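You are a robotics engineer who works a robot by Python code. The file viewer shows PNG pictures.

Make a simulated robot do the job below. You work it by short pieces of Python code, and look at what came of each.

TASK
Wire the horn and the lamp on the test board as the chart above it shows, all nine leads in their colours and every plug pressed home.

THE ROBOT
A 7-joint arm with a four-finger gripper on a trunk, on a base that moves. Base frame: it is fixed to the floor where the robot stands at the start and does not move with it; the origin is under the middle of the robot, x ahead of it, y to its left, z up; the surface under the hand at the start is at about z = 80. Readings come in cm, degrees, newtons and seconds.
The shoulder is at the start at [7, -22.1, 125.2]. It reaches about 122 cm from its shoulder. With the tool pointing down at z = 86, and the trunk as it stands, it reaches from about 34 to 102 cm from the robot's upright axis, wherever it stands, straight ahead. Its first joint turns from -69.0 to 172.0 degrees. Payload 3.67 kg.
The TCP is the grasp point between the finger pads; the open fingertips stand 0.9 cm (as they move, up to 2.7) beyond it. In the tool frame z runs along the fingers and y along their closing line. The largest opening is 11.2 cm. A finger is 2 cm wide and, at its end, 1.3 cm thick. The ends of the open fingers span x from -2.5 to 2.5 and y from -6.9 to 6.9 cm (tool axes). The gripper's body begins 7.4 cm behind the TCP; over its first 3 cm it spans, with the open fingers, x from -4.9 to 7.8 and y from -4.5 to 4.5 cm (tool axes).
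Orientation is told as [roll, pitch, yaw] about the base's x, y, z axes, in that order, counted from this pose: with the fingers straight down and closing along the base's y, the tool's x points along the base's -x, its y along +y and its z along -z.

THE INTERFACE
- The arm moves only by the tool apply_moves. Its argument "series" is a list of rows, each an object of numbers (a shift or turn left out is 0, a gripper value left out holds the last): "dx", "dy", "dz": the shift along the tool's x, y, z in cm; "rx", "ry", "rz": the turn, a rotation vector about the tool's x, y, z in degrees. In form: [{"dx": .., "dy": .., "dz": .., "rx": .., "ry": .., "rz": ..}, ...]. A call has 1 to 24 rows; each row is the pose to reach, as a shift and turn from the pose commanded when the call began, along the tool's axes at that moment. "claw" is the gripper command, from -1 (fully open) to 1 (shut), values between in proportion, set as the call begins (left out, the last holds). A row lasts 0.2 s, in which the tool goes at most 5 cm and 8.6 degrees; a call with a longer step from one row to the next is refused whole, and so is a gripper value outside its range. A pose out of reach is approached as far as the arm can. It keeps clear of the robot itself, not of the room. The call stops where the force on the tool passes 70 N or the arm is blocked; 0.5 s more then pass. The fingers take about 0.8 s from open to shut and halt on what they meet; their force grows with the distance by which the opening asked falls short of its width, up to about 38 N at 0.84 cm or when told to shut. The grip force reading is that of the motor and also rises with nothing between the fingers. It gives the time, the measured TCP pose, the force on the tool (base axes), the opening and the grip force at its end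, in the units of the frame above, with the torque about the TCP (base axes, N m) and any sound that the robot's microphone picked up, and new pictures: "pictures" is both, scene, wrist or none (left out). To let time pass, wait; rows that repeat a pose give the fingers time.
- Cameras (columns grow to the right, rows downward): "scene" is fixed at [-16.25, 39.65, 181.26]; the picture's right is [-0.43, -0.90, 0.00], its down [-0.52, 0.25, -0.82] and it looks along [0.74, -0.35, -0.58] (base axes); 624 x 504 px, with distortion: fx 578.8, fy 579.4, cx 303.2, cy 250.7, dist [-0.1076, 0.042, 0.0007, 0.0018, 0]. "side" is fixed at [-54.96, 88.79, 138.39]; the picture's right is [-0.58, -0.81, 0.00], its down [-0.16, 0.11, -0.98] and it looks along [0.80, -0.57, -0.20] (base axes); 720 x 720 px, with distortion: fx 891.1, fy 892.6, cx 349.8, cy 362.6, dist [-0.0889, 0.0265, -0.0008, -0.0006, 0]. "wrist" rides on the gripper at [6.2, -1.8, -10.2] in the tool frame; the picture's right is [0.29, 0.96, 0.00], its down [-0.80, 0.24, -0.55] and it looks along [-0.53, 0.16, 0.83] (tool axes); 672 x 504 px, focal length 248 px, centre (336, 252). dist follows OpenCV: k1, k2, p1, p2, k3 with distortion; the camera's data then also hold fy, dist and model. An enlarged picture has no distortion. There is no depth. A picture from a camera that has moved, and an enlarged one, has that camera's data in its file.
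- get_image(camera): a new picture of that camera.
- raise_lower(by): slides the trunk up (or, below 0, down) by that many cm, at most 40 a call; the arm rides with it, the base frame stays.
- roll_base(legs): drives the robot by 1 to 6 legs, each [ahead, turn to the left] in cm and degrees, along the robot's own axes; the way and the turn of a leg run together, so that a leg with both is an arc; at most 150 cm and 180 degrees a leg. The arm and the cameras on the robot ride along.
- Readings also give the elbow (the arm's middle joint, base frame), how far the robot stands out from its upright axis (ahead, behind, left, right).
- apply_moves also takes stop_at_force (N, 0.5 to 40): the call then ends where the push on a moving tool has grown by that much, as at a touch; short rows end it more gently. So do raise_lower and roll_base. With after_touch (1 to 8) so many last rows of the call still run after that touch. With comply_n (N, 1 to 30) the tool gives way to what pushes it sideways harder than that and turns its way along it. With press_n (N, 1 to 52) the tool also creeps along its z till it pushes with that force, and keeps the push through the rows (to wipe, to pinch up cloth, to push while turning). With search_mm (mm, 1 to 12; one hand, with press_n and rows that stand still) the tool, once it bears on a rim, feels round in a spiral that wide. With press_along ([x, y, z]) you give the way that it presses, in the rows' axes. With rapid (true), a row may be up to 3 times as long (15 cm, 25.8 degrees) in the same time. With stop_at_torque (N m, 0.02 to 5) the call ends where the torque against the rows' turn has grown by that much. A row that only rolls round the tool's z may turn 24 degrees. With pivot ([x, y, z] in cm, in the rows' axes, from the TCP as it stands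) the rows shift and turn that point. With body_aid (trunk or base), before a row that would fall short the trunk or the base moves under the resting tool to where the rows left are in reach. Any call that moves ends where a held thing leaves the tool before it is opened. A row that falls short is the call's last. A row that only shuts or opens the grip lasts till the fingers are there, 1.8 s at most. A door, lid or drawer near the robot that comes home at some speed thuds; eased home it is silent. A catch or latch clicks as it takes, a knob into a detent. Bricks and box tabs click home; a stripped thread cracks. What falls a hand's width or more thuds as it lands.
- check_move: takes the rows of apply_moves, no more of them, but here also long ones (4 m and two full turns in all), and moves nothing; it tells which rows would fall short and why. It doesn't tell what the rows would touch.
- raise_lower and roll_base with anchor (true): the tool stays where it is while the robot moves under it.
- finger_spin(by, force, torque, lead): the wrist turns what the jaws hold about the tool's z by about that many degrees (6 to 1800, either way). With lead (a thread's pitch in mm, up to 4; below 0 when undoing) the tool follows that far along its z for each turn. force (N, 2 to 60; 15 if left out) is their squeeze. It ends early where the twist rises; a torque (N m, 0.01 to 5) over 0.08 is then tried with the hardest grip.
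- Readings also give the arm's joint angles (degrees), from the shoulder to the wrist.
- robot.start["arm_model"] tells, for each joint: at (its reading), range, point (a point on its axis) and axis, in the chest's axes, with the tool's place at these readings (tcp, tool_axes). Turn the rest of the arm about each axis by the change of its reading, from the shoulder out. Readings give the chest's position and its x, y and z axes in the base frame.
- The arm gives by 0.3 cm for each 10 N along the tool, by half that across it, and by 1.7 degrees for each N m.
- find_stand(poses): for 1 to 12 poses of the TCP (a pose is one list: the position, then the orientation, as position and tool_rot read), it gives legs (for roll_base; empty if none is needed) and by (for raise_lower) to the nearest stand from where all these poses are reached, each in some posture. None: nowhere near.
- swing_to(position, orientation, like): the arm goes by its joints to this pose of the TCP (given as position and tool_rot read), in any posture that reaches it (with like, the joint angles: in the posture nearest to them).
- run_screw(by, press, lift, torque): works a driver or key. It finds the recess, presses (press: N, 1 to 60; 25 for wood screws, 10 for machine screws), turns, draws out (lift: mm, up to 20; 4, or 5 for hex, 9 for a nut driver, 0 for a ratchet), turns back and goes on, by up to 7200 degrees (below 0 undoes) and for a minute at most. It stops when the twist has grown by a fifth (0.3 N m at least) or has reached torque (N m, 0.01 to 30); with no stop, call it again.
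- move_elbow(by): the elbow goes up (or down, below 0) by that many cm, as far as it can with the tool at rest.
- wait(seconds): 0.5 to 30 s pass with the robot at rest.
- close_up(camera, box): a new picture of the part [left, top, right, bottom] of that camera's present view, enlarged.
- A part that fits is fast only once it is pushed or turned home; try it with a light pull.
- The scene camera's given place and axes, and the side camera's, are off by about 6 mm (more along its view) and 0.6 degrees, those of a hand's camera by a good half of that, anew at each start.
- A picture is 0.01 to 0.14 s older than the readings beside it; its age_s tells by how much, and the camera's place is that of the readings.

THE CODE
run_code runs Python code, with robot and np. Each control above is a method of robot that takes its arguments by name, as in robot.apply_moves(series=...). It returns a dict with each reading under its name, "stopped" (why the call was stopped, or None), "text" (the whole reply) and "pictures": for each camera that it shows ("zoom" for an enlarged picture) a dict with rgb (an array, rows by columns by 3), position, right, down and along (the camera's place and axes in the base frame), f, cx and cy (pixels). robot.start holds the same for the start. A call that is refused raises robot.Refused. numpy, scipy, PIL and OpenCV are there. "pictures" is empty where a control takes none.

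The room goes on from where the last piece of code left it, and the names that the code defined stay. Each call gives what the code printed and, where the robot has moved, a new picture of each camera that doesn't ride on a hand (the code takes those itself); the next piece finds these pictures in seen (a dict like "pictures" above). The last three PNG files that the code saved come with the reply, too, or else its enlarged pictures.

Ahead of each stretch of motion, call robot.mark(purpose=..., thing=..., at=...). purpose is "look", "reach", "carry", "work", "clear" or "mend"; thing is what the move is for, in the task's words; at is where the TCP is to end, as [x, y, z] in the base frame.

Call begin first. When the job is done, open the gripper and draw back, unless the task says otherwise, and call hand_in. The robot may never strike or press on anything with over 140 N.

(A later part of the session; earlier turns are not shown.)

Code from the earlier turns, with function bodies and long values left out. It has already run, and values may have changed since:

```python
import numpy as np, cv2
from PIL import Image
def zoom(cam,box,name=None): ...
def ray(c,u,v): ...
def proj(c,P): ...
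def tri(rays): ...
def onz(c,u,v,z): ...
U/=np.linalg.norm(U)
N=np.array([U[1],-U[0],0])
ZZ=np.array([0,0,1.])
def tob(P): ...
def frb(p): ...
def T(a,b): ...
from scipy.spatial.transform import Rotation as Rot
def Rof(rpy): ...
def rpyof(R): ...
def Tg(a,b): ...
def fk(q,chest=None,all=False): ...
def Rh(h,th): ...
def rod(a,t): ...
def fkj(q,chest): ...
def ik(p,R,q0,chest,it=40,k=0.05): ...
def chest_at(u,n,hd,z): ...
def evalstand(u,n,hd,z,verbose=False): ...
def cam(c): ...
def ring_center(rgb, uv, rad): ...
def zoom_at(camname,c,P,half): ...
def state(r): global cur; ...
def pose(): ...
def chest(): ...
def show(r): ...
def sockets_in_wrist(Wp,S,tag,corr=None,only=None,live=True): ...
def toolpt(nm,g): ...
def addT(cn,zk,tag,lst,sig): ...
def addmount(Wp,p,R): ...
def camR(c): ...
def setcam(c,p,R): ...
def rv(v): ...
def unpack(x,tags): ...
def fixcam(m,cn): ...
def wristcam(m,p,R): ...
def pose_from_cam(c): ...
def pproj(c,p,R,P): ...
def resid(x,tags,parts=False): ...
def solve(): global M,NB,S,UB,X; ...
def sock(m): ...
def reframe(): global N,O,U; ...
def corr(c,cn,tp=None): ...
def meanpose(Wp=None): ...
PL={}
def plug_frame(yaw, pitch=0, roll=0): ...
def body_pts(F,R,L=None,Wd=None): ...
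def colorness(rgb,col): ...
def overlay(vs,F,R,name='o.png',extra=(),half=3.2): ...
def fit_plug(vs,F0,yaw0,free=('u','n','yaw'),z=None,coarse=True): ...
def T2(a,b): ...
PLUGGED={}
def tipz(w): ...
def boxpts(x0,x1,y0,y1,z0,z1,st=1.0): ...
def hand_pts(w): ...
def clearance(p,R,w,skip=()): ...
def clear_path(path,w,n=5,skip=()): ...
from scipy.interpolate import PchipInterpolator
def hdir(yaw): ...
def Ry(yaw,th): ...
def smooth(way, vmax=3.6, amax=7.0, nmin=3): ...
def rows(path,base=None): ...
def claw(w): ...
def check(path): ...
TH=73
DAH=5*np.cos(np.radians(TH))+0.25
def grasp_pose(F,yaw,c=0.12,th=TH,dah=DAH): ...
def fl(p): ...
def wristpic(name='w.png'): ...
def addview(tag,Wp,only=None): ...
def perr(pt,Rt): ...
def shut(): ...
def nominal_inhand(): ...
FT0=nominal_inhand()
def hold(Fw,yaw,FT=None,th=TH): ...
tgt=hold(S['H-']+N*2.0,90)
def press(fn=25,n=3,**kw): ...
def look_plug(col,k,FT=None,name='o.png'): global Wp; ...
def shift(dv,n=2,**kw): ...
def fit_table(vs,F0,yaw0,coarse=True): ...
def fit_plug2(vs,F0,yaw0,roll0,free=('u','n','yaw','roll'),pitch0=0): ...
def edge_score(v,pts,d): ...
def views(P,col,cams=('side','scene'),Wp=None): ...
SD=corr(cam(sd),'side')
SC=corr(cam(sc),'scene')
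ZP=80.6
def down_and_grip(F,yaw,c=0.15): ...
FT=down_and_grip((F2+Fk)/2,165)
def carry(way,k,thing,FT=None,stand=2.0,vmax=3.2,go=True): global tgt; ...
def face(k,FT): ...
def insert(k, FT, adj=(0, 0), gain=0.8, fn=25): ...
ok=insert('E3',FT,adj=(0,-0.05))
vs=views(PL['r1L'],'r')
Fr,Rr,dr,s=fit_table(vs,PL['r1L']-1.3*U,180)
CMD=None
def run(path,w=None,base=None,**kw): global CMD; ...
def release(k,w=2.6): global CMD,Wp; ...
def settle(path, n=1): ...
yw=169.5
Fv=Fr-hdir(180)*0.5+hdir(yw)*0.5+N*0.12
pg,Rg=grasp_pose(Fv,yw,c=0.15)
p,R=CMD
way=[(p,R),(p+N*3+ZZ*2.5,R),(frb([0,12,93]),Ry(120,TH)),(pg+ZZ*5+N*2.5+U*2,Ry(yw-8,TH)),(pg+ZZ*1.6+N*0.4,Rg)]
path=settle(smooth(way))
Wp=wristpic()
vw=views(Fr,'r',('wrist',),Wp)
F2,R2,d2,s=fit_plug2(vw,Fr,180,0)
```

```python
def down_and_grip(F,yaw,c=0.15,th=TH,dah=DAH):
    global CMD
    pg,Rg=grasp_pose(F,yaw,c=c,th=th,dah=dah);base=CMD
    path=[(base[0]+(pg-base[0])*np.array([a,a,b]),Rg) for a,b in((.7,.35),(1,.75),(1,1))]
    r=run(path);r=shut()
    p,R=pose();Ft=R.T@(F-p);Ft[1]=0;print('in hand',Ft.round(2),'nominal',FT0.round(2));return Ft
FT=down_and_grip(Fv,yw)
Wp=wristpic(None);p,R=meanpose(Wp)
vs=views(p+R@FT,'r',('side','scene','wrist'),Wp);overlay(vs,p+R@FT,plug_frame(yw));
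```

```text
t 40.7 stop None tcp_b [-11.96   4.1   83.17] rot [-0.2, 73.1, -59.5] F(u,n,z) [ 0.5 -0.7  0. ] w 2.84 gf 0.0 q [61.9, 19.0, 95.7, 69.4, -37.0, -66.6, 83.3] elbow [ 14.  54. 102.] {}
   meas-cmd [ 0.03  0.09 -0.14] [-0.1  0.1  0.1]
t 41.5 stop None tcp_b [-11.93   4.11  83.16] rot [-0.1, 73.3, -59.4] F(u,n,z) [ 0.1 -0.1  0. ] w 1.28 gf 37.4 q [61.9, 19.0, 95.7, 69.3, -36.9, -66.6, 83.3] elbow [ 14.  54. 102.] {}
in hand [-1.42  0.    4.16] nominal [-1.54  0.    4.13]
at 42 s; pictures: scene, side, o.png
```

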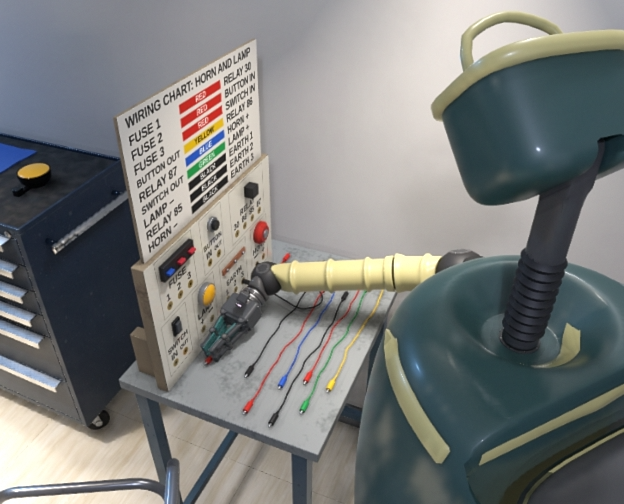

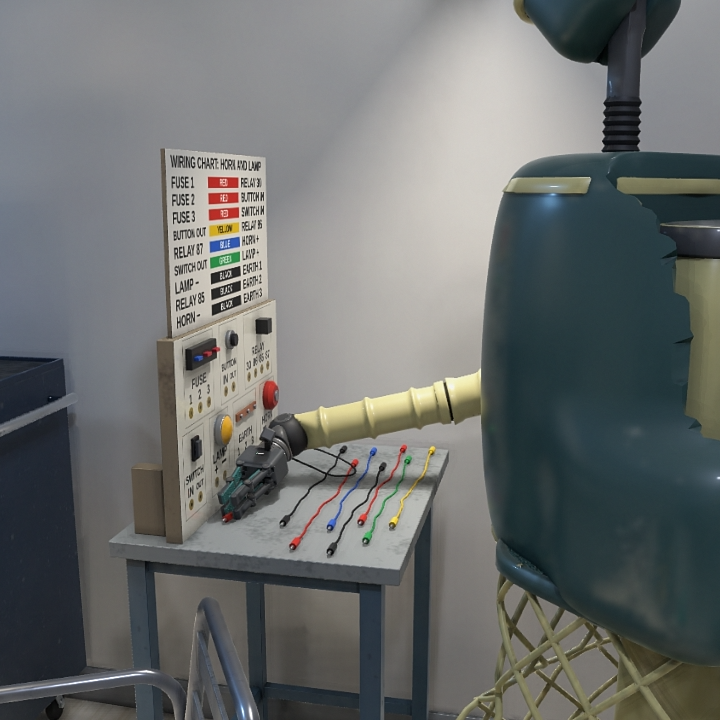

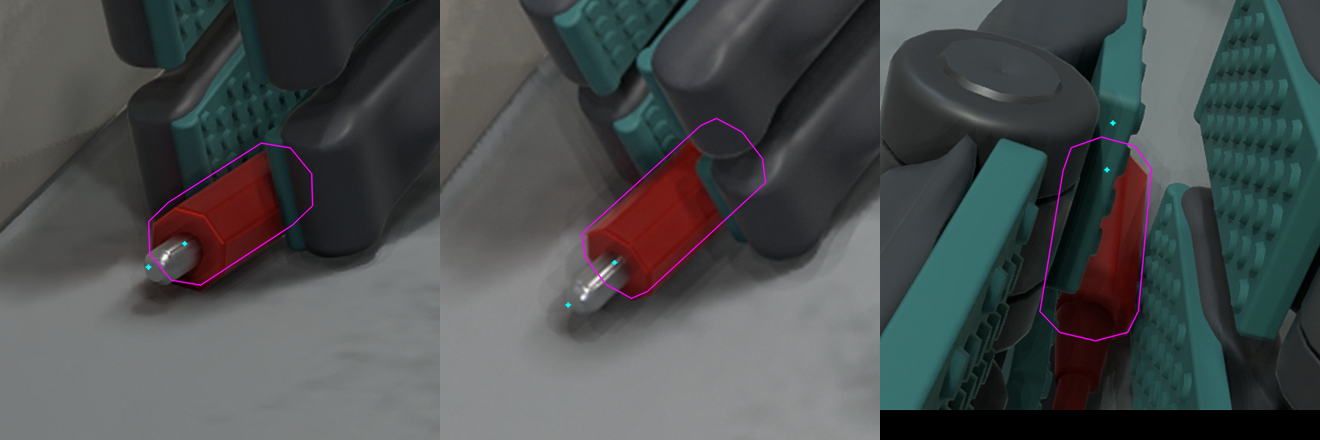

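```python
print('chair',tob(tri([ray(SD,207,600),ray(SC,172,461)])[0]).round(0))
b=tob(Fv)
way=[CMD,hold(frb([b[0]-1,b[1]+1.2,83]),168,FT),hold(frb([-25,9,89]),155,FT),hold(frb([-32,15,101]),130,FT)]
path=smooth(way,vmax=2.6);print(len(path),clear_path(path[1:],1.2));check(path)
robot.mark(purpose='carry',thing='red lead to SWITCH IN',at=fl(hold(S['SI'],90,FT)[0]))
r=run(path)
Image.fromarray(zoom('scene',[150,230,400,440])['rgb']).save('z1.png')
```

```text
chair [-40.  10.  78.]
14 [('body/lamp', (1.26, 0)), ('knuckle/lamp', (2.05, 0)), ('finger/table', (2.61, 0)), ('body/board', (2.71, 0)), ('finger/board', (2.92, 0))]
every row is in reach
t 44.7 stop None tcp_b [-29.63  18.08 103.4 ] rot [-0.3, 72.8, -98.4] F(u,n,z) [ 0.8 -0.6 -0.4] w 1.28 gf 37.7 q [103.1, 24.1, 55.5, 131.0, -33.9, 25.5, 123.6] elbow [ 20.  55. 134.] {}
   meas-cmd [ 0.08  0.35 -0.17] [ 0.5 -0.2 -0.1]
at 45 s; pictures: scene, side, z1.png
```

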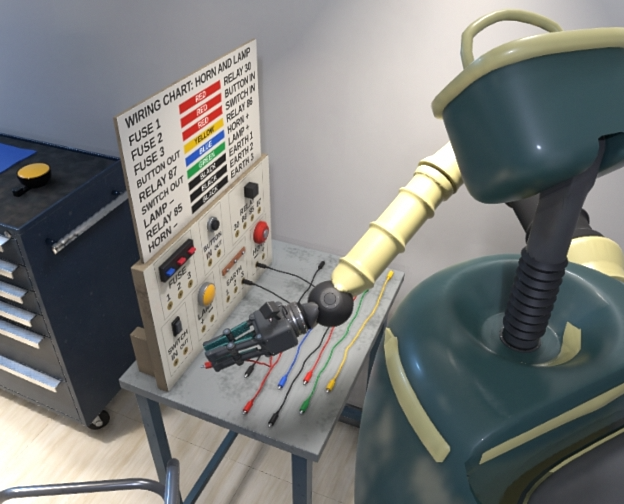

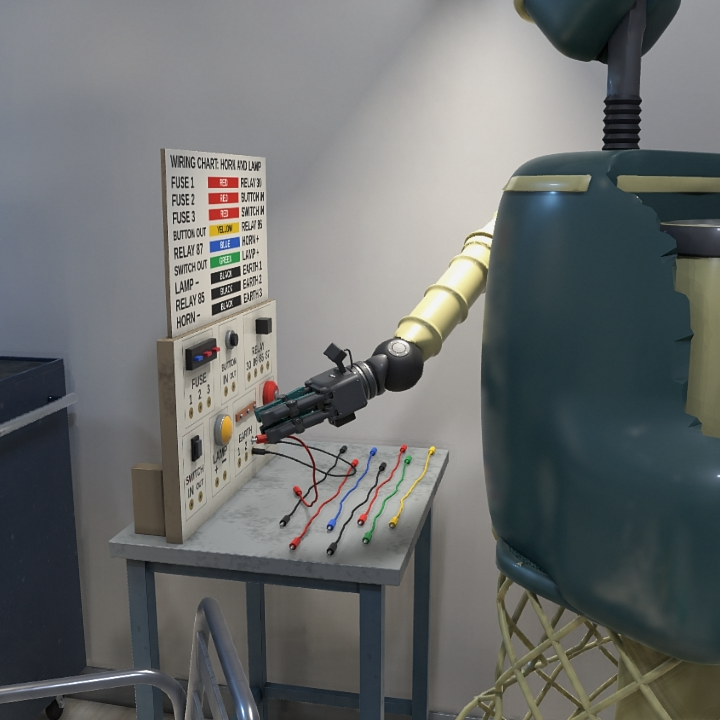

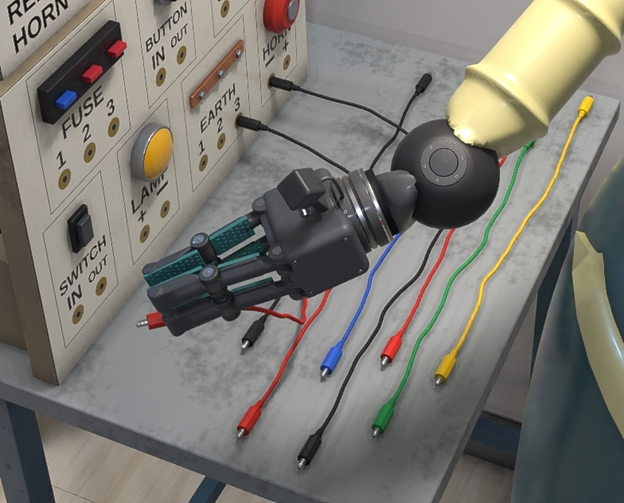

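```python
print(tob(onz(SD,297,491,80.6)).round(1))
def carry(way,k,thing,FT=None,stand=2.0,vmax=3.2,go=True,lastup=0.3):
    global tgt
    tgt=hold(S[k]+N*stand,90,FT)
    path=settle(smooth([CMD]+[hold(frb(b),y,FT) for b,y in way]+[hold(S[k]+N*(stand+2.2)+ZZ*lastup,90,FT),tgt],vmax=vmax))
    print(len(path),clear_path(path[2:],1.2))
    if go:
        robot.mark(purpose='carry',thing=thing,at=fl(hold(S[k],90,FT)[0]));return run(path)
    check(path);return path
carry([([-26,9,91],105)],'SI','red lead to SWITCH IN',FT,vmax=2.6)
vs=look_plug('r','SI',FT)
Image.fromarray(zoom('side',[200,430,400,580])['rgb']).save('z1.png')
```

```text
[ 1.9 11.7 80.6]
12 [('finger/board', (2.35, 9)), ('finger/switch', (3.04, 9)), ('finger/table', (4.91, 9)), ('knuckle/switch', (5.35, 9)), ('knuckle/table', (6.04, 9))]
t 47.3 stop None tcp_b [-21.92   5.48  87.96] rot [0.2, 73.1, -138.2] F(u,n,z) [ 0.1  0.6 -0.1] w 1.28 gf 38.2 q [88.2, 11.0, 53.0, 114.0, -15.8, 62.6, 118.6] elbow [ 14.  45. 121.] {}
   meas-cmd [ 0.06 -0.08 -0.1 ] [ 0.2  0.1 -0.1]
face [-0.03  1.98 -0.14]
at 48 s; pictures: scene, side, o.png, z1.png
```

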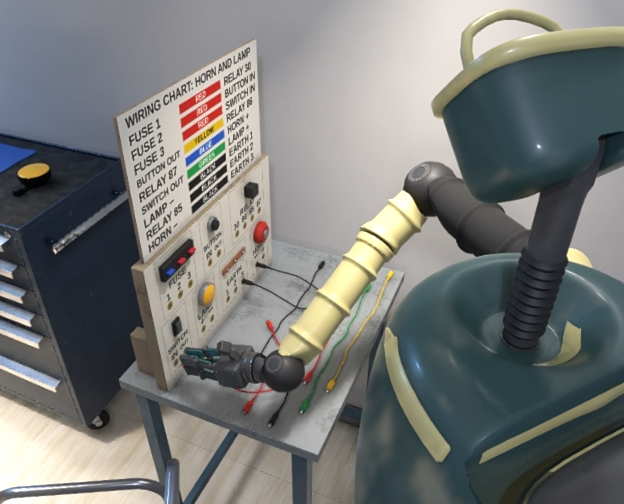

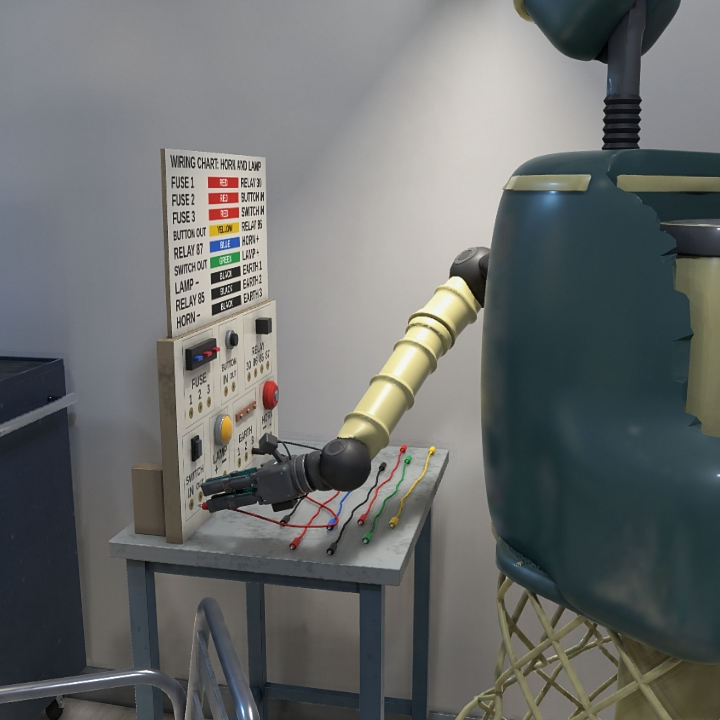

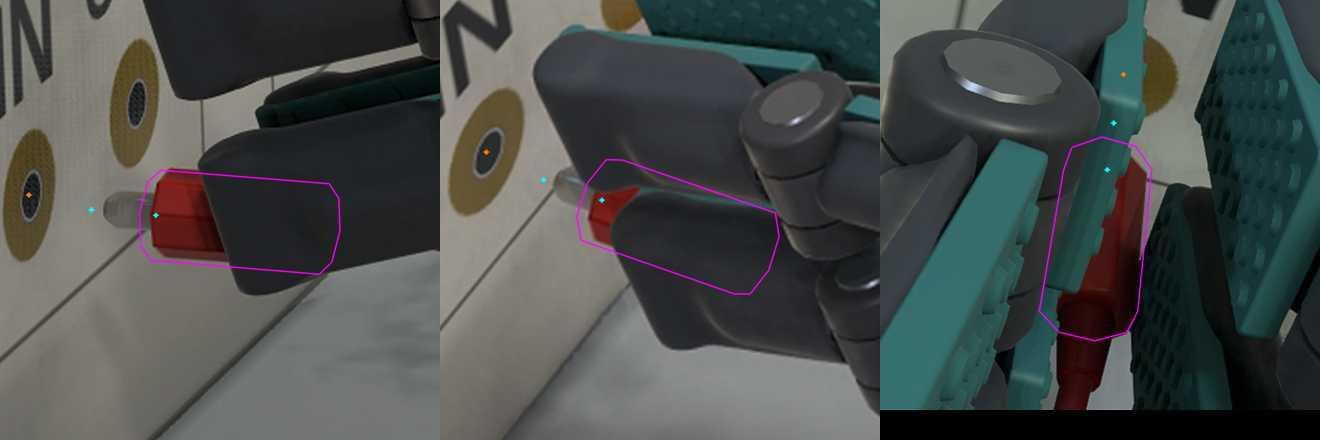

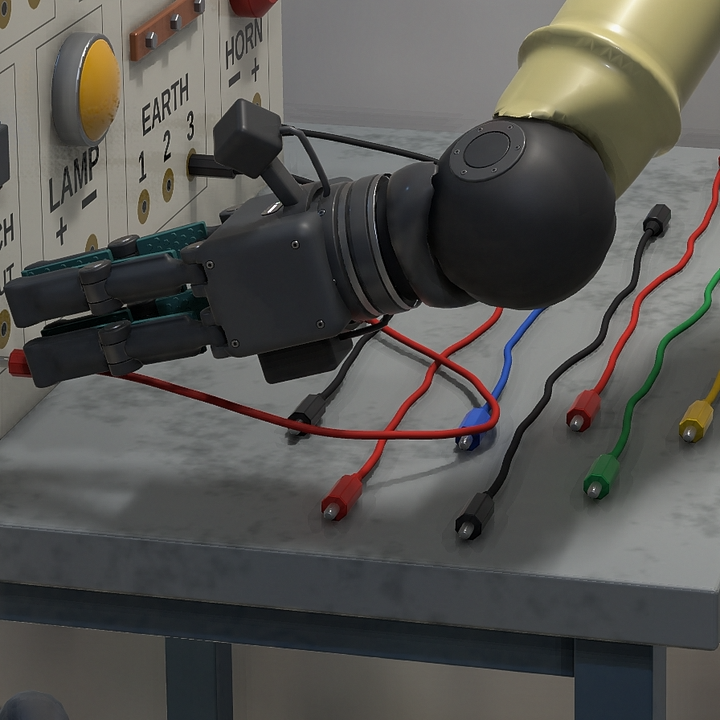

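```python
def tile_offset(vs,P,offs):
    # offs: pixel offsets in the overlay tiles (side, scene) -> offset in (u,n,z)
    A=[];b=[]
    for v,o in zip(vs,offs):
        s=220/(3.2*v['ppc']);p0=proj(v,P)[0]
        A.append(np.stack([(proj(v,P+0.1*a)[0]-p0)*s/0.1 for a in(U,N,ZZ)],1));b.append(o)
    A=np.concatenate(A+[np.diag([8,1,1.])]);b=np.concatenate(b+[np.zeros(3)]);return np.linalg.lstsq(A,b,rcond=None)[0]
o=tile_offset(vs,S['SI']+N,[(10,-2),(9,6)]);print(o.round(2))
def insert(k,FT,adj=(0,0,0),gain=0.35,fn=25):
    # adj: where the pin really is (u,n,z), relative to the prediction
    global CMD
    robot.mark(purpose='work',thing='plug into '+k,at=fl(hold(S[k],90,FT)[0]))
    pm,Rm=meanpose(Wp);p,R=CMD;pe=p+gain*(pm-p)
    e=tob(pe+R@FT)-tob(S[k])+adj;lat=-(U*e[0]+ZZ*e[2])
    ns=[n_ for n_ in(1.9,1.55,1.25,1.0,0.75,0.5,0.35) if n_<e[1]-0.15]
    path=[(p+lat*min(1,(i+1)/1.5)+N*(n_-e[1]),R) for i,n_ in enumerate(ns)]
    r=run(path,stop_at_force=6);f=face(k,FT)+adj;print('face',f.round(2))
    if f[1]>0.85: print('NOT IN');return False
    return finish(k,FT,adj,fn)
def finish(k,FT,adj=(0,0,0),fn=25,**kw):
    global CMD
    CMD=None
    r=press(fn,**kw);f=face(k,FT)+adj;print('face',f.round(2));snap='snap' in r['text']
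    if not snap:
        r=press(fn+5);f=face(k,FT)+adj;print('face',f.round(2));snap='snap' in r['text']
    if not snap: print('NO SNAP');return False
    fnow=np.dot(r['contact_force'],N)
    r=shift(N*(fnow+4.5)/22,n=2,hold=2);pull=np.dot(r['mean force'],N);print('pull',round(pull,1),'face',(face(k,FT)+adj).round(2))
    return pull<-1.5
ok=insert('SI',FT,adj=o);print(ok)
vs=look_plug('r','SI',FT)
Pg=onz(SC,269,326,ZP);print(tob(Pg))
vr=views(Pg,'r',('scene',));Fr,Rr,dr,s=fit_table(vr,Pg+1.3*hdir(55),55);print(dr,s);overlay(vr,Fr,Rr,'o2.png');
```

```text
[-0.1   0.22  0.08]
t 49.4 stop None tcp_b [-21.9    4.04  88.07] rot [0.1, 73.1, -138.3] F(u,n,z) [-0.5  3.8  2.1] w 1.28 gf 37.7 q [88.1, 10.2, 53.6, 112.0, -15.4, 61.2, 118.6] elbow [ 13.  44. 121.] {}
   meas-cmd [-0.02  0.33  0.04] [ 0.2  0.1 -0.1]
face [-0.03  0.68  0.1 ]
t 50.2 stop None tcp_b [-21.96   3.45  88.02] rot [0.4, 72.5, -138.3] F(u,n,z) [ 1.  11.6 -0.4] w 1.28 gf 37.7 q [88.3, 9.7, 53.8, 111.2, -14.2, 60.4, 118.3] elbow [ 13.  44. 122.] {}
['mean force: [-7.2, -6.9, 1.09]', 'heard: snap']
face [-0.07  0.13  0.01]
t 51.1 stop None tcp_b [-21.96   3.49  87.97] rot [0.1, 73.3, -138.3] F(u,n,z) [-0.8 -1.5  3.3] w 1.28 gf 37.7 q [87.8, 10.0, 53.8, 111.3, -15.5, 60.9, 118.6] elbow [ 13.  44. 121.] {}
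{'mean force': [1.05, 1.47, 2.73]}
pull -1.8 face [-0.09  0.13  0.01]
True
face [ 0.08 -0.04 -0.09]
[ 1.79601451 11.51700291 80.6       ]
{'u': 2.91, 'n': 10.67, 'dz': 0.0, 'yaw': 45.94, 'pitch': 0.0, 'roll': 21.81, 'z': 80.65} 0.5684316466388611
at 51 s; pictures: scene, side, o.png, o2.png
```

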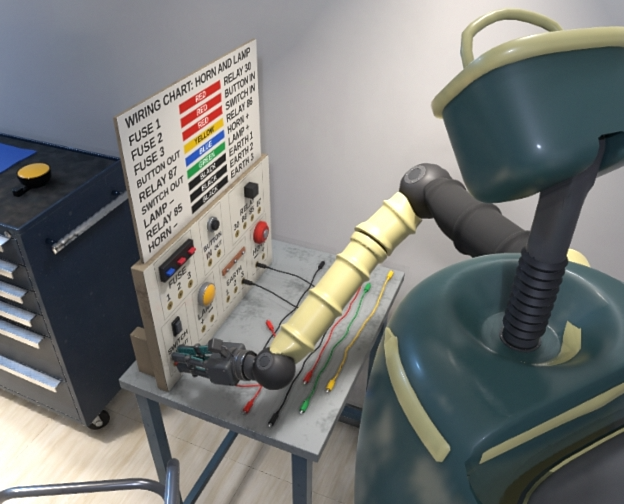

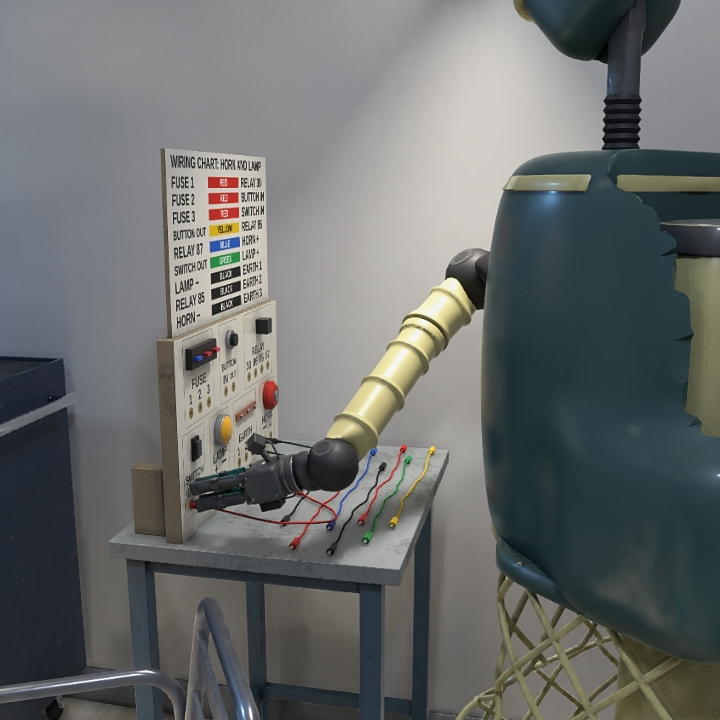

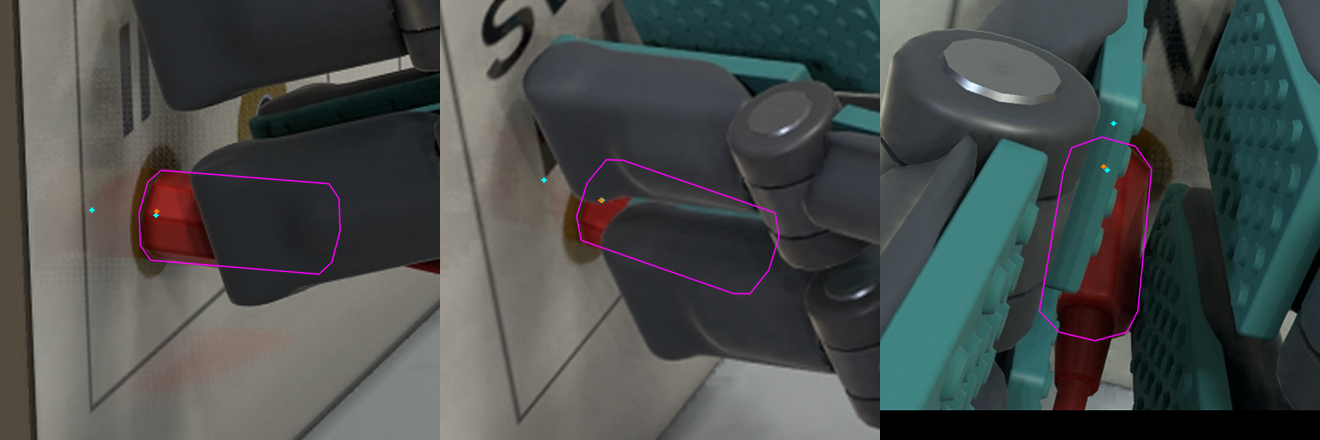

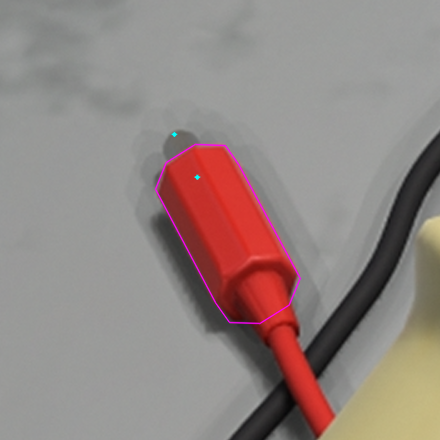

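```python
def finish(k,FT,adj=(0,0,0),fn=25,**kw):
    global CMD
    CMD=None
    r=press(fn,**kw);f=face(k,FT)+adj;print('face',f.round(2));snap='snap' in r['text']
    if not snap:
        r=press(fn+5);f=face(k,FT)+adj;print('face',f.round(2));snap='snap' in r['text']
    if not snap: print('NO SNAP');return False
    fnow=np.dot(r['contact_force'],N)
    r=shift(N*(fnow+6)/22,n=2,hold=2);pull=np.dot(r['mean force'],N);print('pull',round(pull,1),'face',(face(k,FT)+adj).round(2))
    return pull<-1.5
def footprint(v,F,yaw,w=2.4,name='f.png',th=TH):
    pg,Rg=grasp_pose(F,yaw,c=0.15,th=th);im=v['rgb'].copy()
    for sg in(1,-1):
        Q=np.array([pg+Rg@np.array([-2.5,sg*y_,z_]) for y_,z_ in((w/2,2.63),(w/2+1.3,2.63),(w/2+1.3,1.6),(w/2,1.6))])
        cv2.polylines(im,[np.round(proj(v,Q)*16).astype(np.int32)],True,(0,255,255),1,cv2.LINE_AA,4)
    if name: Image.fromarray(im).save(name)
    return im
def reach(F,yaw,mids,thing,col,back=(3,2.5),w=None,go=True,th=TH,appr=None):
    global Wp,vw
    pg,Rg=grasp_pose(F,yaw,c=0.15,th=th);p,R=CMD
    way=[(p,R),(p+N*back[0]+ZZ*back[1],R)]+[(frb(b),Ry(y,TH)) for b,y in mids]+[(pg+ZZ*5-hdir(yaw)*1.5 if appr is None else pg+appr,Rg),(pg+ZZ*1.6,Rg)]
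    path=settle(smooth(way));print(len(path),clear_path(path[2:],w or 2.6))
    if not go: check(path);return path
    robot.mark(purpose='reach',thing=thing,at=fl(pg))
    r=run(path,w=w)
    Wp=wristpic()
    vw=views(F,col,('wrist',),Wp);F2,R2,d2,s=fit_table(vw,F,yaw,coarse=False);print(d2,round(s,2),'moved',(tob(F2)-tob(F)).round(2))
    a=overlay(vw,F2,R2,None);f=footprint(vw[0],F2,d2['yaw'],w=cur['gripper_width'],name=None,th=th)
    Image.fromarray(np.concatenate([a,cv2.resize(f,(586,440))],1)).save('o.png')
    return F2,d2['yaw']
release('SI',2.4)
F2,yw=reach(Fr,dr['yaw'],[([-12,12,92.5],70)],'red lead, second plug','r')
```

```text
t 52.1 stop None tcp_b [-21.76   3.47  87.84] rot [0.7, 72.8, -137.9] F(u,n,z) [-0.4  0.5 -0.3] w 2.36 gf 0.1 q [88.1, 10.0, 53.7, 111.2, -15.0, 60.6, 118.4] elbow [ 13.  44. 121.] {}
13 [('finger/table', (1.74, 10)), ('knuckle/table', (2.87, 10)), ('finger/plugSI', (2.96, 0)), ('box/table', (2.97, 10)), ('finger/switch', (3.28, 0))]
t 55.0 stop None tcp_b [ 0.42 13.29 84.96] rot [-0.6, 73.4, 176.7] F(u,n,z) [ 0.4  0.2 -0.3] w 2.36 gf 0.0 q [82.9, 21.0, 55.5, 112.5, -2.2, 92.1, 123.0] elbow [ 18.  52. 117.] {}
   meas-cmd [-0.06  0.1   0.05] [0.  0.4 0.2]
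{'u': 2.89, 'n': 10.67, 'dz': 0.0, 'yaw': 45.84, 'pitch': 0.0, 'roll': 27.17, 'z': 80.65} 0.51 moved [-0.02 -0.   -0.  ]
at 55 s; pictures: scene, side, w.png, o.png
```

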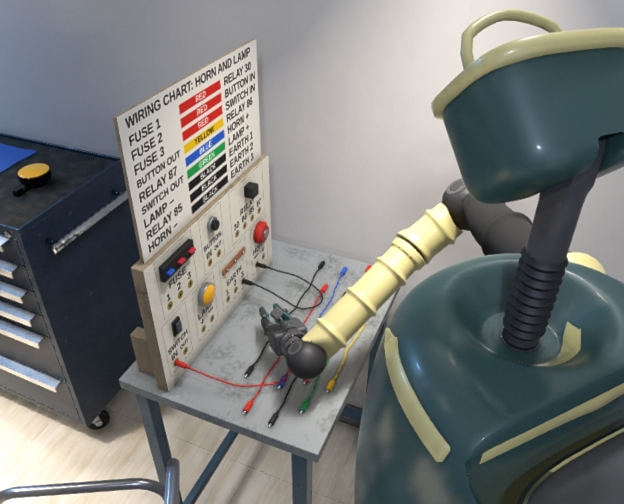

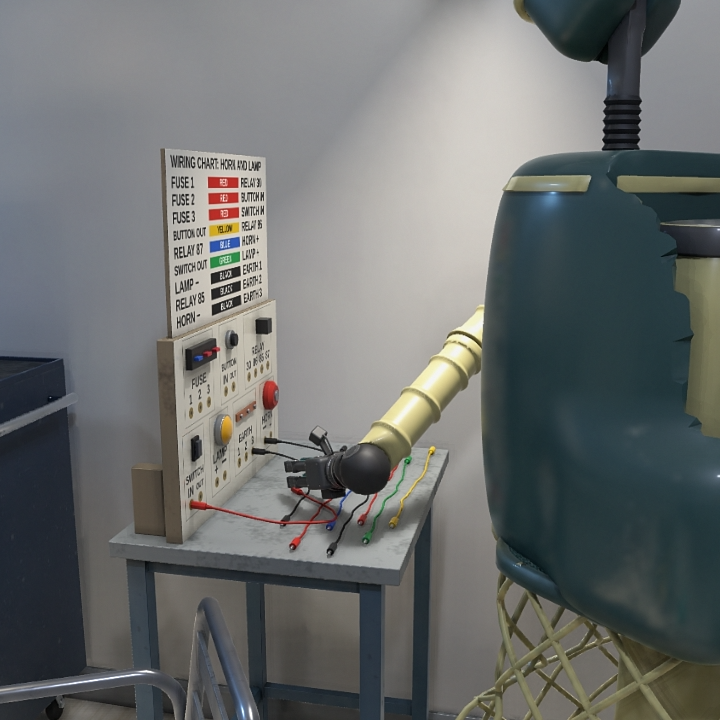

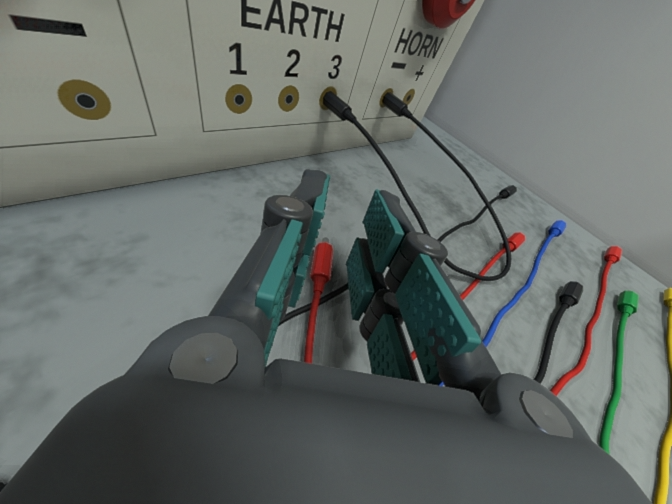

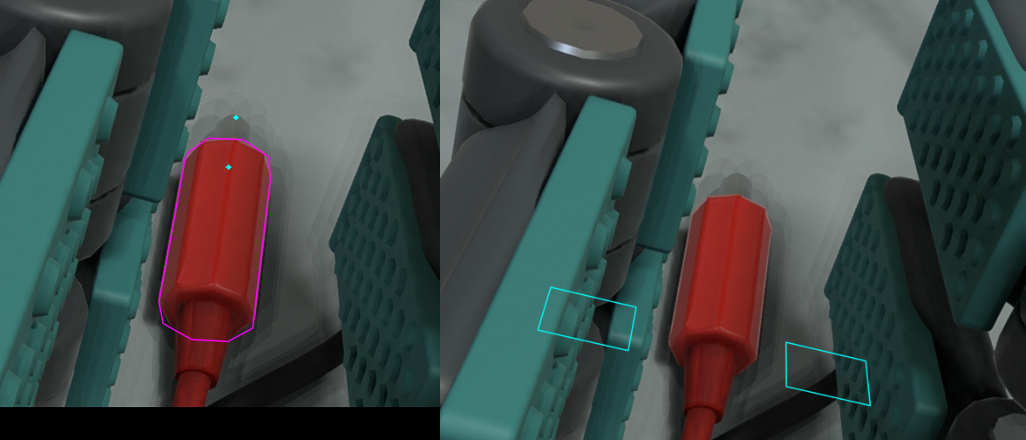

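```python
FT=down_and_grip(F2,yw,c=0.25)
if 1.0<cur['gripper_width']<1.5:
    b=tob(F2)
    carry([([b[0]-.5,b[1]+.2,84.5],50),([-7,9,96],72)],'F3','red lead to FUSE 3',FT,lastup=-0.3)
    vs=look_plug('r','F3',FT)
```

```text
t 56.0 stop None tcp_b [ 0.4  13.46 83.46] rot [-0.2, 73.4, 177.0] F(u,n,z) [-1.   0.5  4.2] w 2.36 gf 0.2 q [81.7, 20.6, 55.0, 111.3, -3.1, 92.0, 123.6] elbow [ 18.  52. 116.] {}
   meas-cmd [-0.05  0.28  0.05] [0.  0.4 0.1]
t 56.6 stop None tcp_b [ 0.33 13.48 83.43] rot [-0.3, 73.2, 177.1] F(u,n,z) [1.4 1.2 3.7] w 1.26 gf 37.7 q [81.8, 20.7, 55.0, 111.4, -2.9, 91.8, 123.5] elbow [ 18.  52. 116.] {}
in hand [-1.57  0.    4.43] nominal [-1.54  0.    4.13]
13 [('finger/board', (2.57, 10)), ('finger/fuse', (2.73, 10)), ('finger/lamp', (3.36, 10)), ('knuckle/fuse', (4.16, 10)), ('finger/table', (6.22, 0))]
t 59.7 stop None tcp_b [-12.69   6.   103.89] rot [0.0, 73.3, -138.6] F(u,n,z) [-0.6  1.1 -0.1] w 1.26 gf 38.0 q [102.7, 23.1, 57.8, 121.5, -5.2, 51.7, 114.1] elbow [ 19.  54. 134.] {}
   meas-cmd [-0.2   0.22 -0.08] [ 0.1  0.3 -0. ]
face [-0.21  2.19 -0.11]
at 60 s; pictures: scene, side, o.png
```

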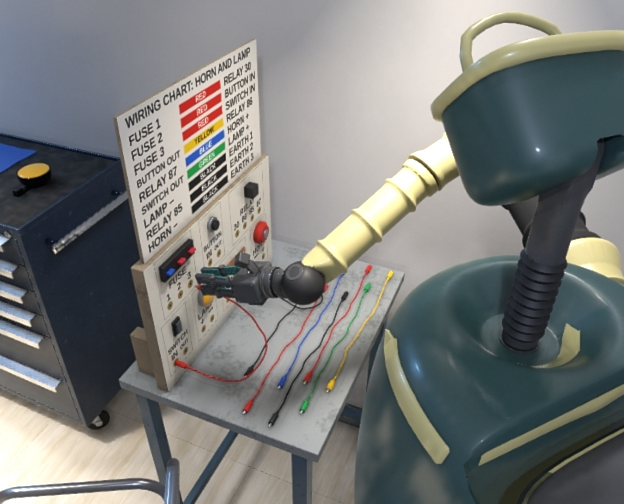

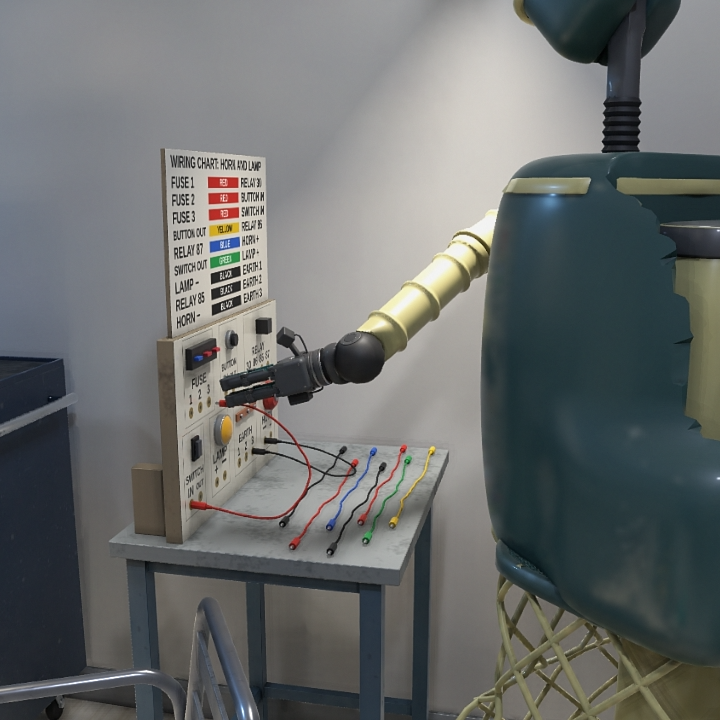

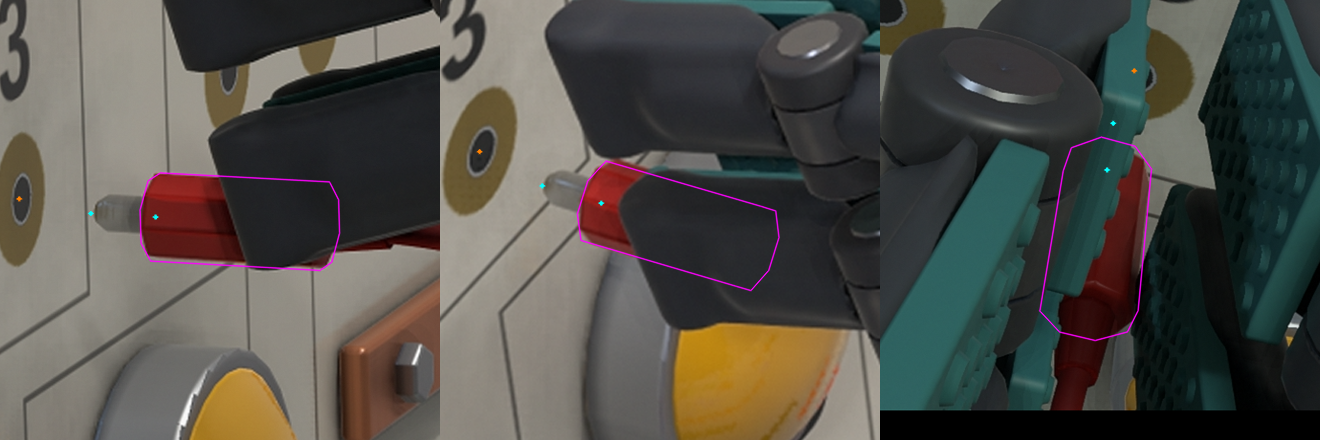

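```python
ok=insert('F3',FT,adj=np.array([0,0.02,0]),gain=0.5);print(ok)
vs=look_plug('r','F3',FT)
Image.fromarray(zoom('scene',[160,240,400,440])['rgb']).save('z1.png')
Image.fromarray(zoom('side',[180,380,400,570])['rgb']).save('z2.png')
```

```text
t 61.5 stop None tcp_b [-12.42   4.36 103.91] rot [-0.3, 73.0, -138.9] F(u,n,z) [-1.2  5.7  0.5] w 1.26 gf 36.9 q [102.6, 22.1, 58.3, 119.3, -4.4, 50.0, 114.1] elbow [ 19.  53. 134.] {}
   meas-cmd [-0.04  0.35 -0.13] [0.1 0.  0.1]
face [ 0.06  0.6  -0.06]
t 62.4 stop None tcp_b [-12.45   3.83 104.02] rot [-0.4, 72.6, -138.8] F(u,n,z) [-2.5 12.3 -0.3] w 1.26 gf 37.7 q [102.8, 21.6, 58.3, 118.4, -3.6, 49.3, 113.9] elbow [ 19.  53. 134.] {}
['mean force: [-8.1, -4.21, -0.3]', 'heard: snap']
face [0.02 0.09 0.02]
t 63.3 stop None tcp_b [-12.47   3.88 103.97] rot [0.0, 73.6, -138.8] F(u,n,z) [-0.3 -5.1  0.6] w 1.26 gf 37.8 q [102.1, 21.9, 58.6, 118.7, -4.9, 50.1, 114.1] elbow [ 19.  53. 134.] {}
{'mean force': [2.73, 4.02, 0.04]}
pull -4.7 face [0.03 0.09 0.04]
True
face [0.02 0.05 0.03]
at 63 s; pictures: scene, side, o.png, z1.png, z2.png
```

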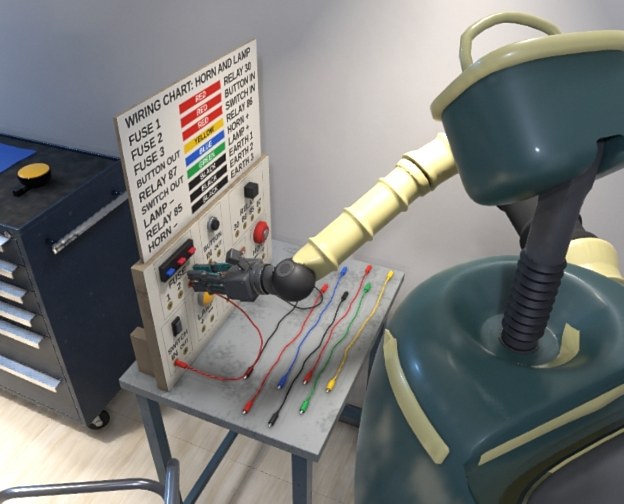

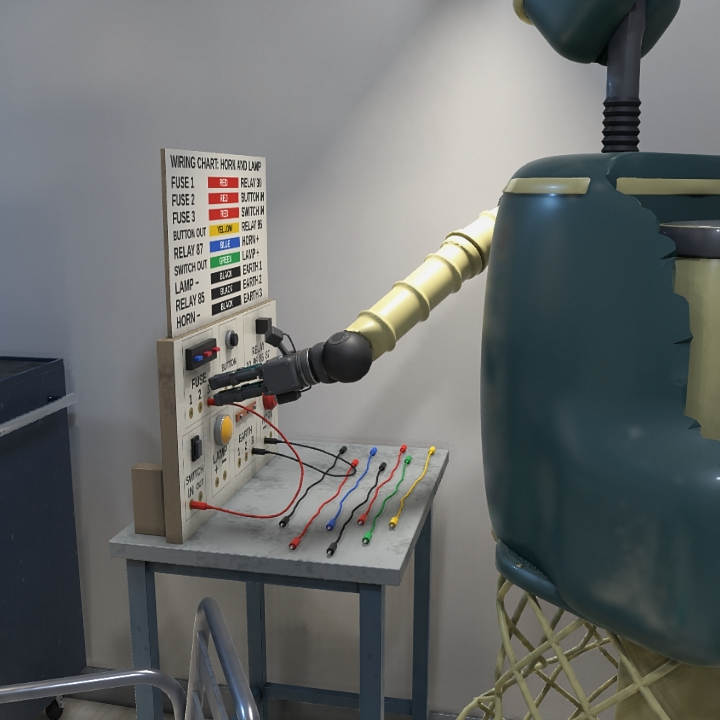

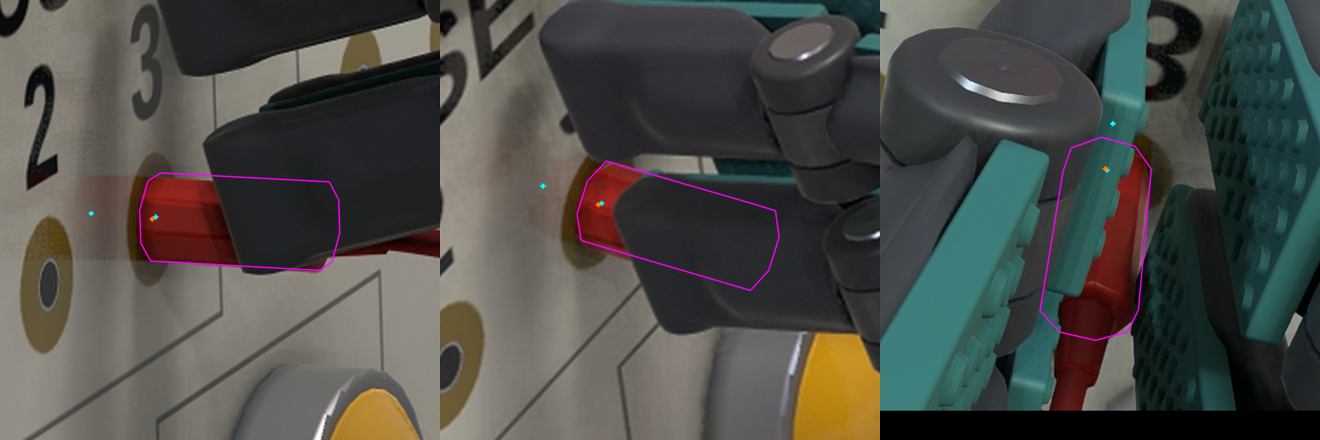

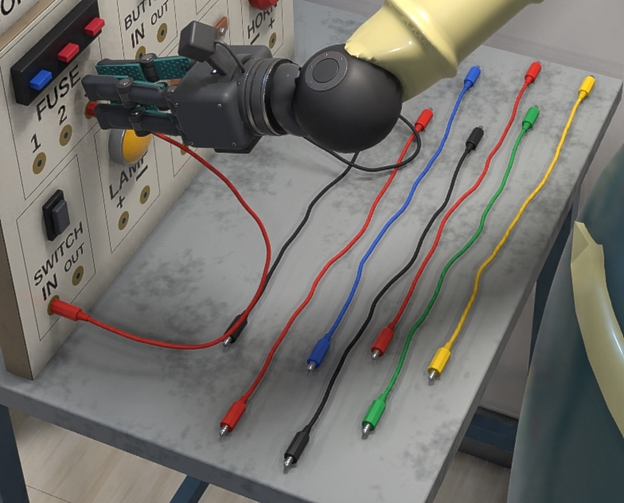

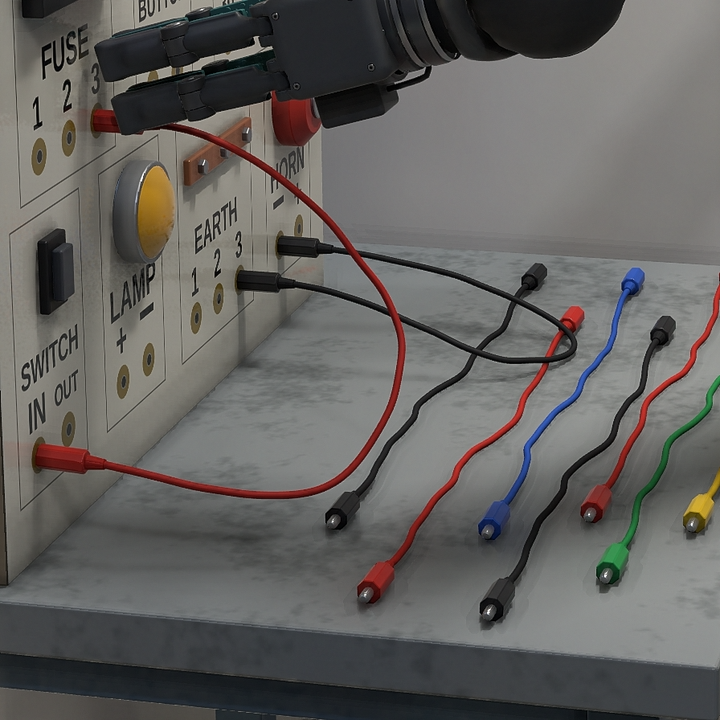

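```python
def resample(pl,n=300):
    pl=np.array(pl,float);s=np.r_[0,np.cumsum(np.linalg.norm(np.diff(pl,axis=0),axis=1))];t=np.linspace(0,s[-1],n)
    return PchipInterpolator(s,pl)(t)
def trace(za,pa,zb,pb,n=25):
    A=resample(pa,120);B=resample(pb,160)
    ra=[ray(za,*x) for x in A];rb=[ray(zb,*x) for x in B];oa,ob=ra[0][0],rb[0][0]
    DA=np.array([r[1] for r in ra]);DB=np.array([r[1] for r in rb])
    C=np.cross(DA[:,None],DB[None]);D=np.abs(C@(ob-oa))/np.linalg.norm(C,axis=2)
    acc=np.full(D.shape,np.inf);acc[0,0]=0;bk={}
    for i in range(len(A)):
        for j in range(len(B)):
            if i==j==0: continue
            c=[(acc[i-a,j-b]+pen,(i-a,j-b)) for a,b,pen in((1,1,0),(1,0,.03),(0,1,.02)) if i-a>=0 and j-b>=0];m=min(c);acc[i,j]=m[0]+D[i,j];bk[i,j]=m[1]
    ij=(len(A)-1,len(B)-1);P=[]
    while ij in bk: P.append(tri([ra[ij[0]],rb[ij[1]]])[0]);ij=bk[ij]
    from scipy.ndimage import gaussian_filter1d
    P=gaussian_filter1d(np.array(P[::-1]),4,axis=0,mode='nearest');return resample(P,n)
za=corr(zoom('side',[180,380,400,570]),'side');zb=corr(zoom('scene',[160,240,400,440]),'scene')
CAB={}
CAB['r1']=trace(za,[(165,125),(210,140),(260,165),(310,205),(355,255),(390,305),(403,345),(395,395),(370,445),(335,483),(295,495),(240,493),(170,480),(105,464)],zb,[(150,130),(195,158),(230,185),(255,220),(268,250),(263,282),(245,315),(222,338),(190,347),(150,343),(110,330),(82,318)])
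print(tob(CAB['r1']).round(1)[::2])
from scipy.spatial import cKDTree
def cable_clear(path,w,names=None):
    out={}
    for nm,C in CAB.items():
        if names and nm not in names: continue
        t=cKDTree(resample(C,100))
        for i,(p,R) in enumerate(path):
            for part,P in hand_pts(w).items():
                d=t.query(p+P@R.T)[0].min()-0.2;k=nm+'/'+part
                if k not in out or d<out[k][0]: out[k]=(round(float(d),1),i)
    return sorted(out.items(),key=lambda kv:kv[1])[:5]
vs=views(PL['k2L'],'k',('side',));Fk,Rk,dk,s=fit_table(vs,PL['k2L']-1.3*U,180);print(dk,s)
pg,Rg=grasp_pose(Fk,dk['yaw'],c=0.15)
for dv in(0*U,1.6*ZZ,2*ZZ+3*U,5*ZZ+7*U): print(cable_clear([(pg+dv,Rg)],2.4))
for k in('L-','L+','SO'): print(k,cable_clear([hold(S[k],90)],1.2))
overlay(vs,Fk,Rk);
```

```text
[[-12.4   5.3 100.7]
 [-12.2   8.3  99.5]
 [-11.7  10.8  97.7]
 [-11.1  12.9  95.4]
 [-11.4  15.   93.1]
 [-12.2  16.7  90.6]
 [-13.7  17.1  88. ]
 [-15.8  16.5  85.7]
 [-17.9  15.1  83.9]
 [-20.   12.7  83.6]
 [-21.2   9.9  84.1]
 [-22.    6.9  84.7]
 [-22.3   3.8  85.4]]
{'u': -15.44, 'n': 14.06, 'dz': 0.0, 'yaw': 178.78, 'pitch': 0.0, 'roll': 6.2, 'z': 80.62} 0.4538477962424754
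[('r1/finger', (0.7, 0)), ('r1/knuckle', (2.8, 0)), ('r1/cam', (5.7, 0)), ('r1/body', (6.9, 0)), ('r1/neck', (11.9, 0))]
[('r1/finger', (0.2, 0)), ('r1/knuckle', (2.1, 0)), ('r1/cam', (5.7, 0)), ('r1/body', (6.3, 0)), ('r1/box', (11.3, 0))]
[('r1/finger', (1.7, 0)), ('r1/knuckle', (4.4, 0)), ('r1/cam', (8.6, 0)), ('r1/body', (9.1, 0)), ('r1/box', (13.8, 0))]
[('r1/finger', (3.7, 0)), ('r1/knuckle', (7.2, 0)), ('r1/body', (12.5, 0)), ('r1/cam', (12.8, 0)), ('r1/box', (16.7, 0))]
L- [('r1/body', (0.7, 0)), ('r1/cam', (1.1, 0)), ('r1/neck', (2.4, 0)), ('r1/knuckle', (4.2, 0)), ('r1/box', (4.2, 0))]
L+ [('r1/body', (-0.1, 0)), ('r1/cam', (-0.0, 0)), ('r1/neck', (0.4, 0)), ('r1/box', (0.8, 0)), ('r1/knuckle', (3.9, 0))]
SO [('r1/body', (0.5, 0)), ('r1/box', (1.0, 0)), ('r1/knuckle', (1.6, 0)), ('r1/neck', (2.1, 0)), ('r1/finger', (2.2, 0))]
at 63 s; pictures: o.png
```

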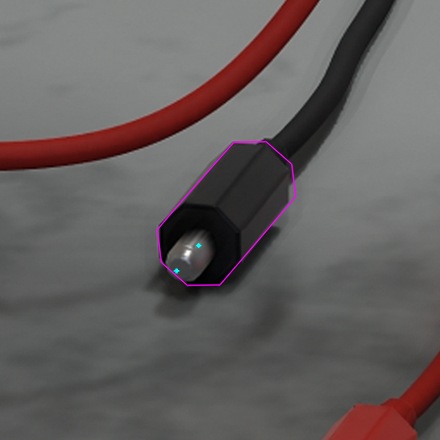

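```python
release('F3',2.4)
Fk=Fk+0.25*U   # side view alone is weak in depth; first stereo estimate was -14.95
pg,Rg=grasp_pose(Fk,179,c=0.15);p,R=CMD
way=[(p,R),(p+N*3+ZZ*2.5,R),(frb([-3,12,104]),Ry(115,TH)),(frb([0,14,93]),Ry(160,TH)),(pg+ZZ*3.5+U*6,Rg),(pg+ZZ*1.5+U*1.0,Rg)]
path=settle(smooth(way));print(len(path),clear_path(path[2:],2.4),cable_clear(path[2:],2.4));check(path)
robot.mark(purpose='reach',thing='second black lead',at=fl(pg))
r=run(path)
def refit(F,yaw,col,th=TH):
    global Wp,vw
    Wp=wristpic()
    vw=views(F,col,('wrist',),Wp);F2,R2,d2,s=fit_table(vw,F,yaw,coarse=False);print(d2,round(s,2),'moved',(tob(F2)-tob(F)).round(2))
    a=overlay(vw,F2,R2,None);f=footprint(vw[0],F2,d2['yaw'],w=cur['gripper_width'],name=None,th=th)
    Image.fromarray(np.concatenate([a,cv2.resize(f,(586,440))],1)).save('o.png')
    return F2,d2['yaw']
F2,yw=refit(Fk,179,'k')
```

```text
t 64.0 stop None tcp_b [-12.41   3.95 104.02] rot [0.4, 73.1, -138.2] F(u,n,z) [-0.5  0.4 -0.2] w 2.36 gf 0.1 q [102.5, 21.9, 58.4, 118.7, -4.4, 49.9, 113.9] elbow [ 19.  54. 134.] {}
20 [('finger/table', (1.64, 17)), ('finger/fuse', (2.55, 0)), ('knuckle/table', (2.77, 17)), ('box/table', (2.87, 17)), ('finger/plugF3', (3.19, 0))] [('r1/finger', (0.6, 17)), ('r1/knuckle', (3.3, 17)), ('r1/cam', (6.9, 17)), ('r1/body', (7.6, 17)), ('r1/box', (10.2, 0))]
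every row is in reach
t 68.3 stop None tcp_b [-10.86  14.11  85.01] rot [-0.6, 73.3, -50.5] F(u,n,z) [ 0.3 -0.9 -0.1] w 2.36 gf 0.0 q [66.2, 27.5, 88.0, 80.6, -31.7, -70.5, 78.8] elbow [ 19.  60. 106.] {}
   meas-cmd [-0.16 -0.01  0.2 ] [-0.2  0.3  0.2]
{'u': -15.42, 'n': 14.05, 'dz': 0.0, 'yaw': 180.47, 'pitch': 0.0, 'roll': -10.11, 'z': 80.63} 0.61 moved [-0.23 -0.01  0.01]
at 68 s; pictures: scene, side, w.png, o.png
```

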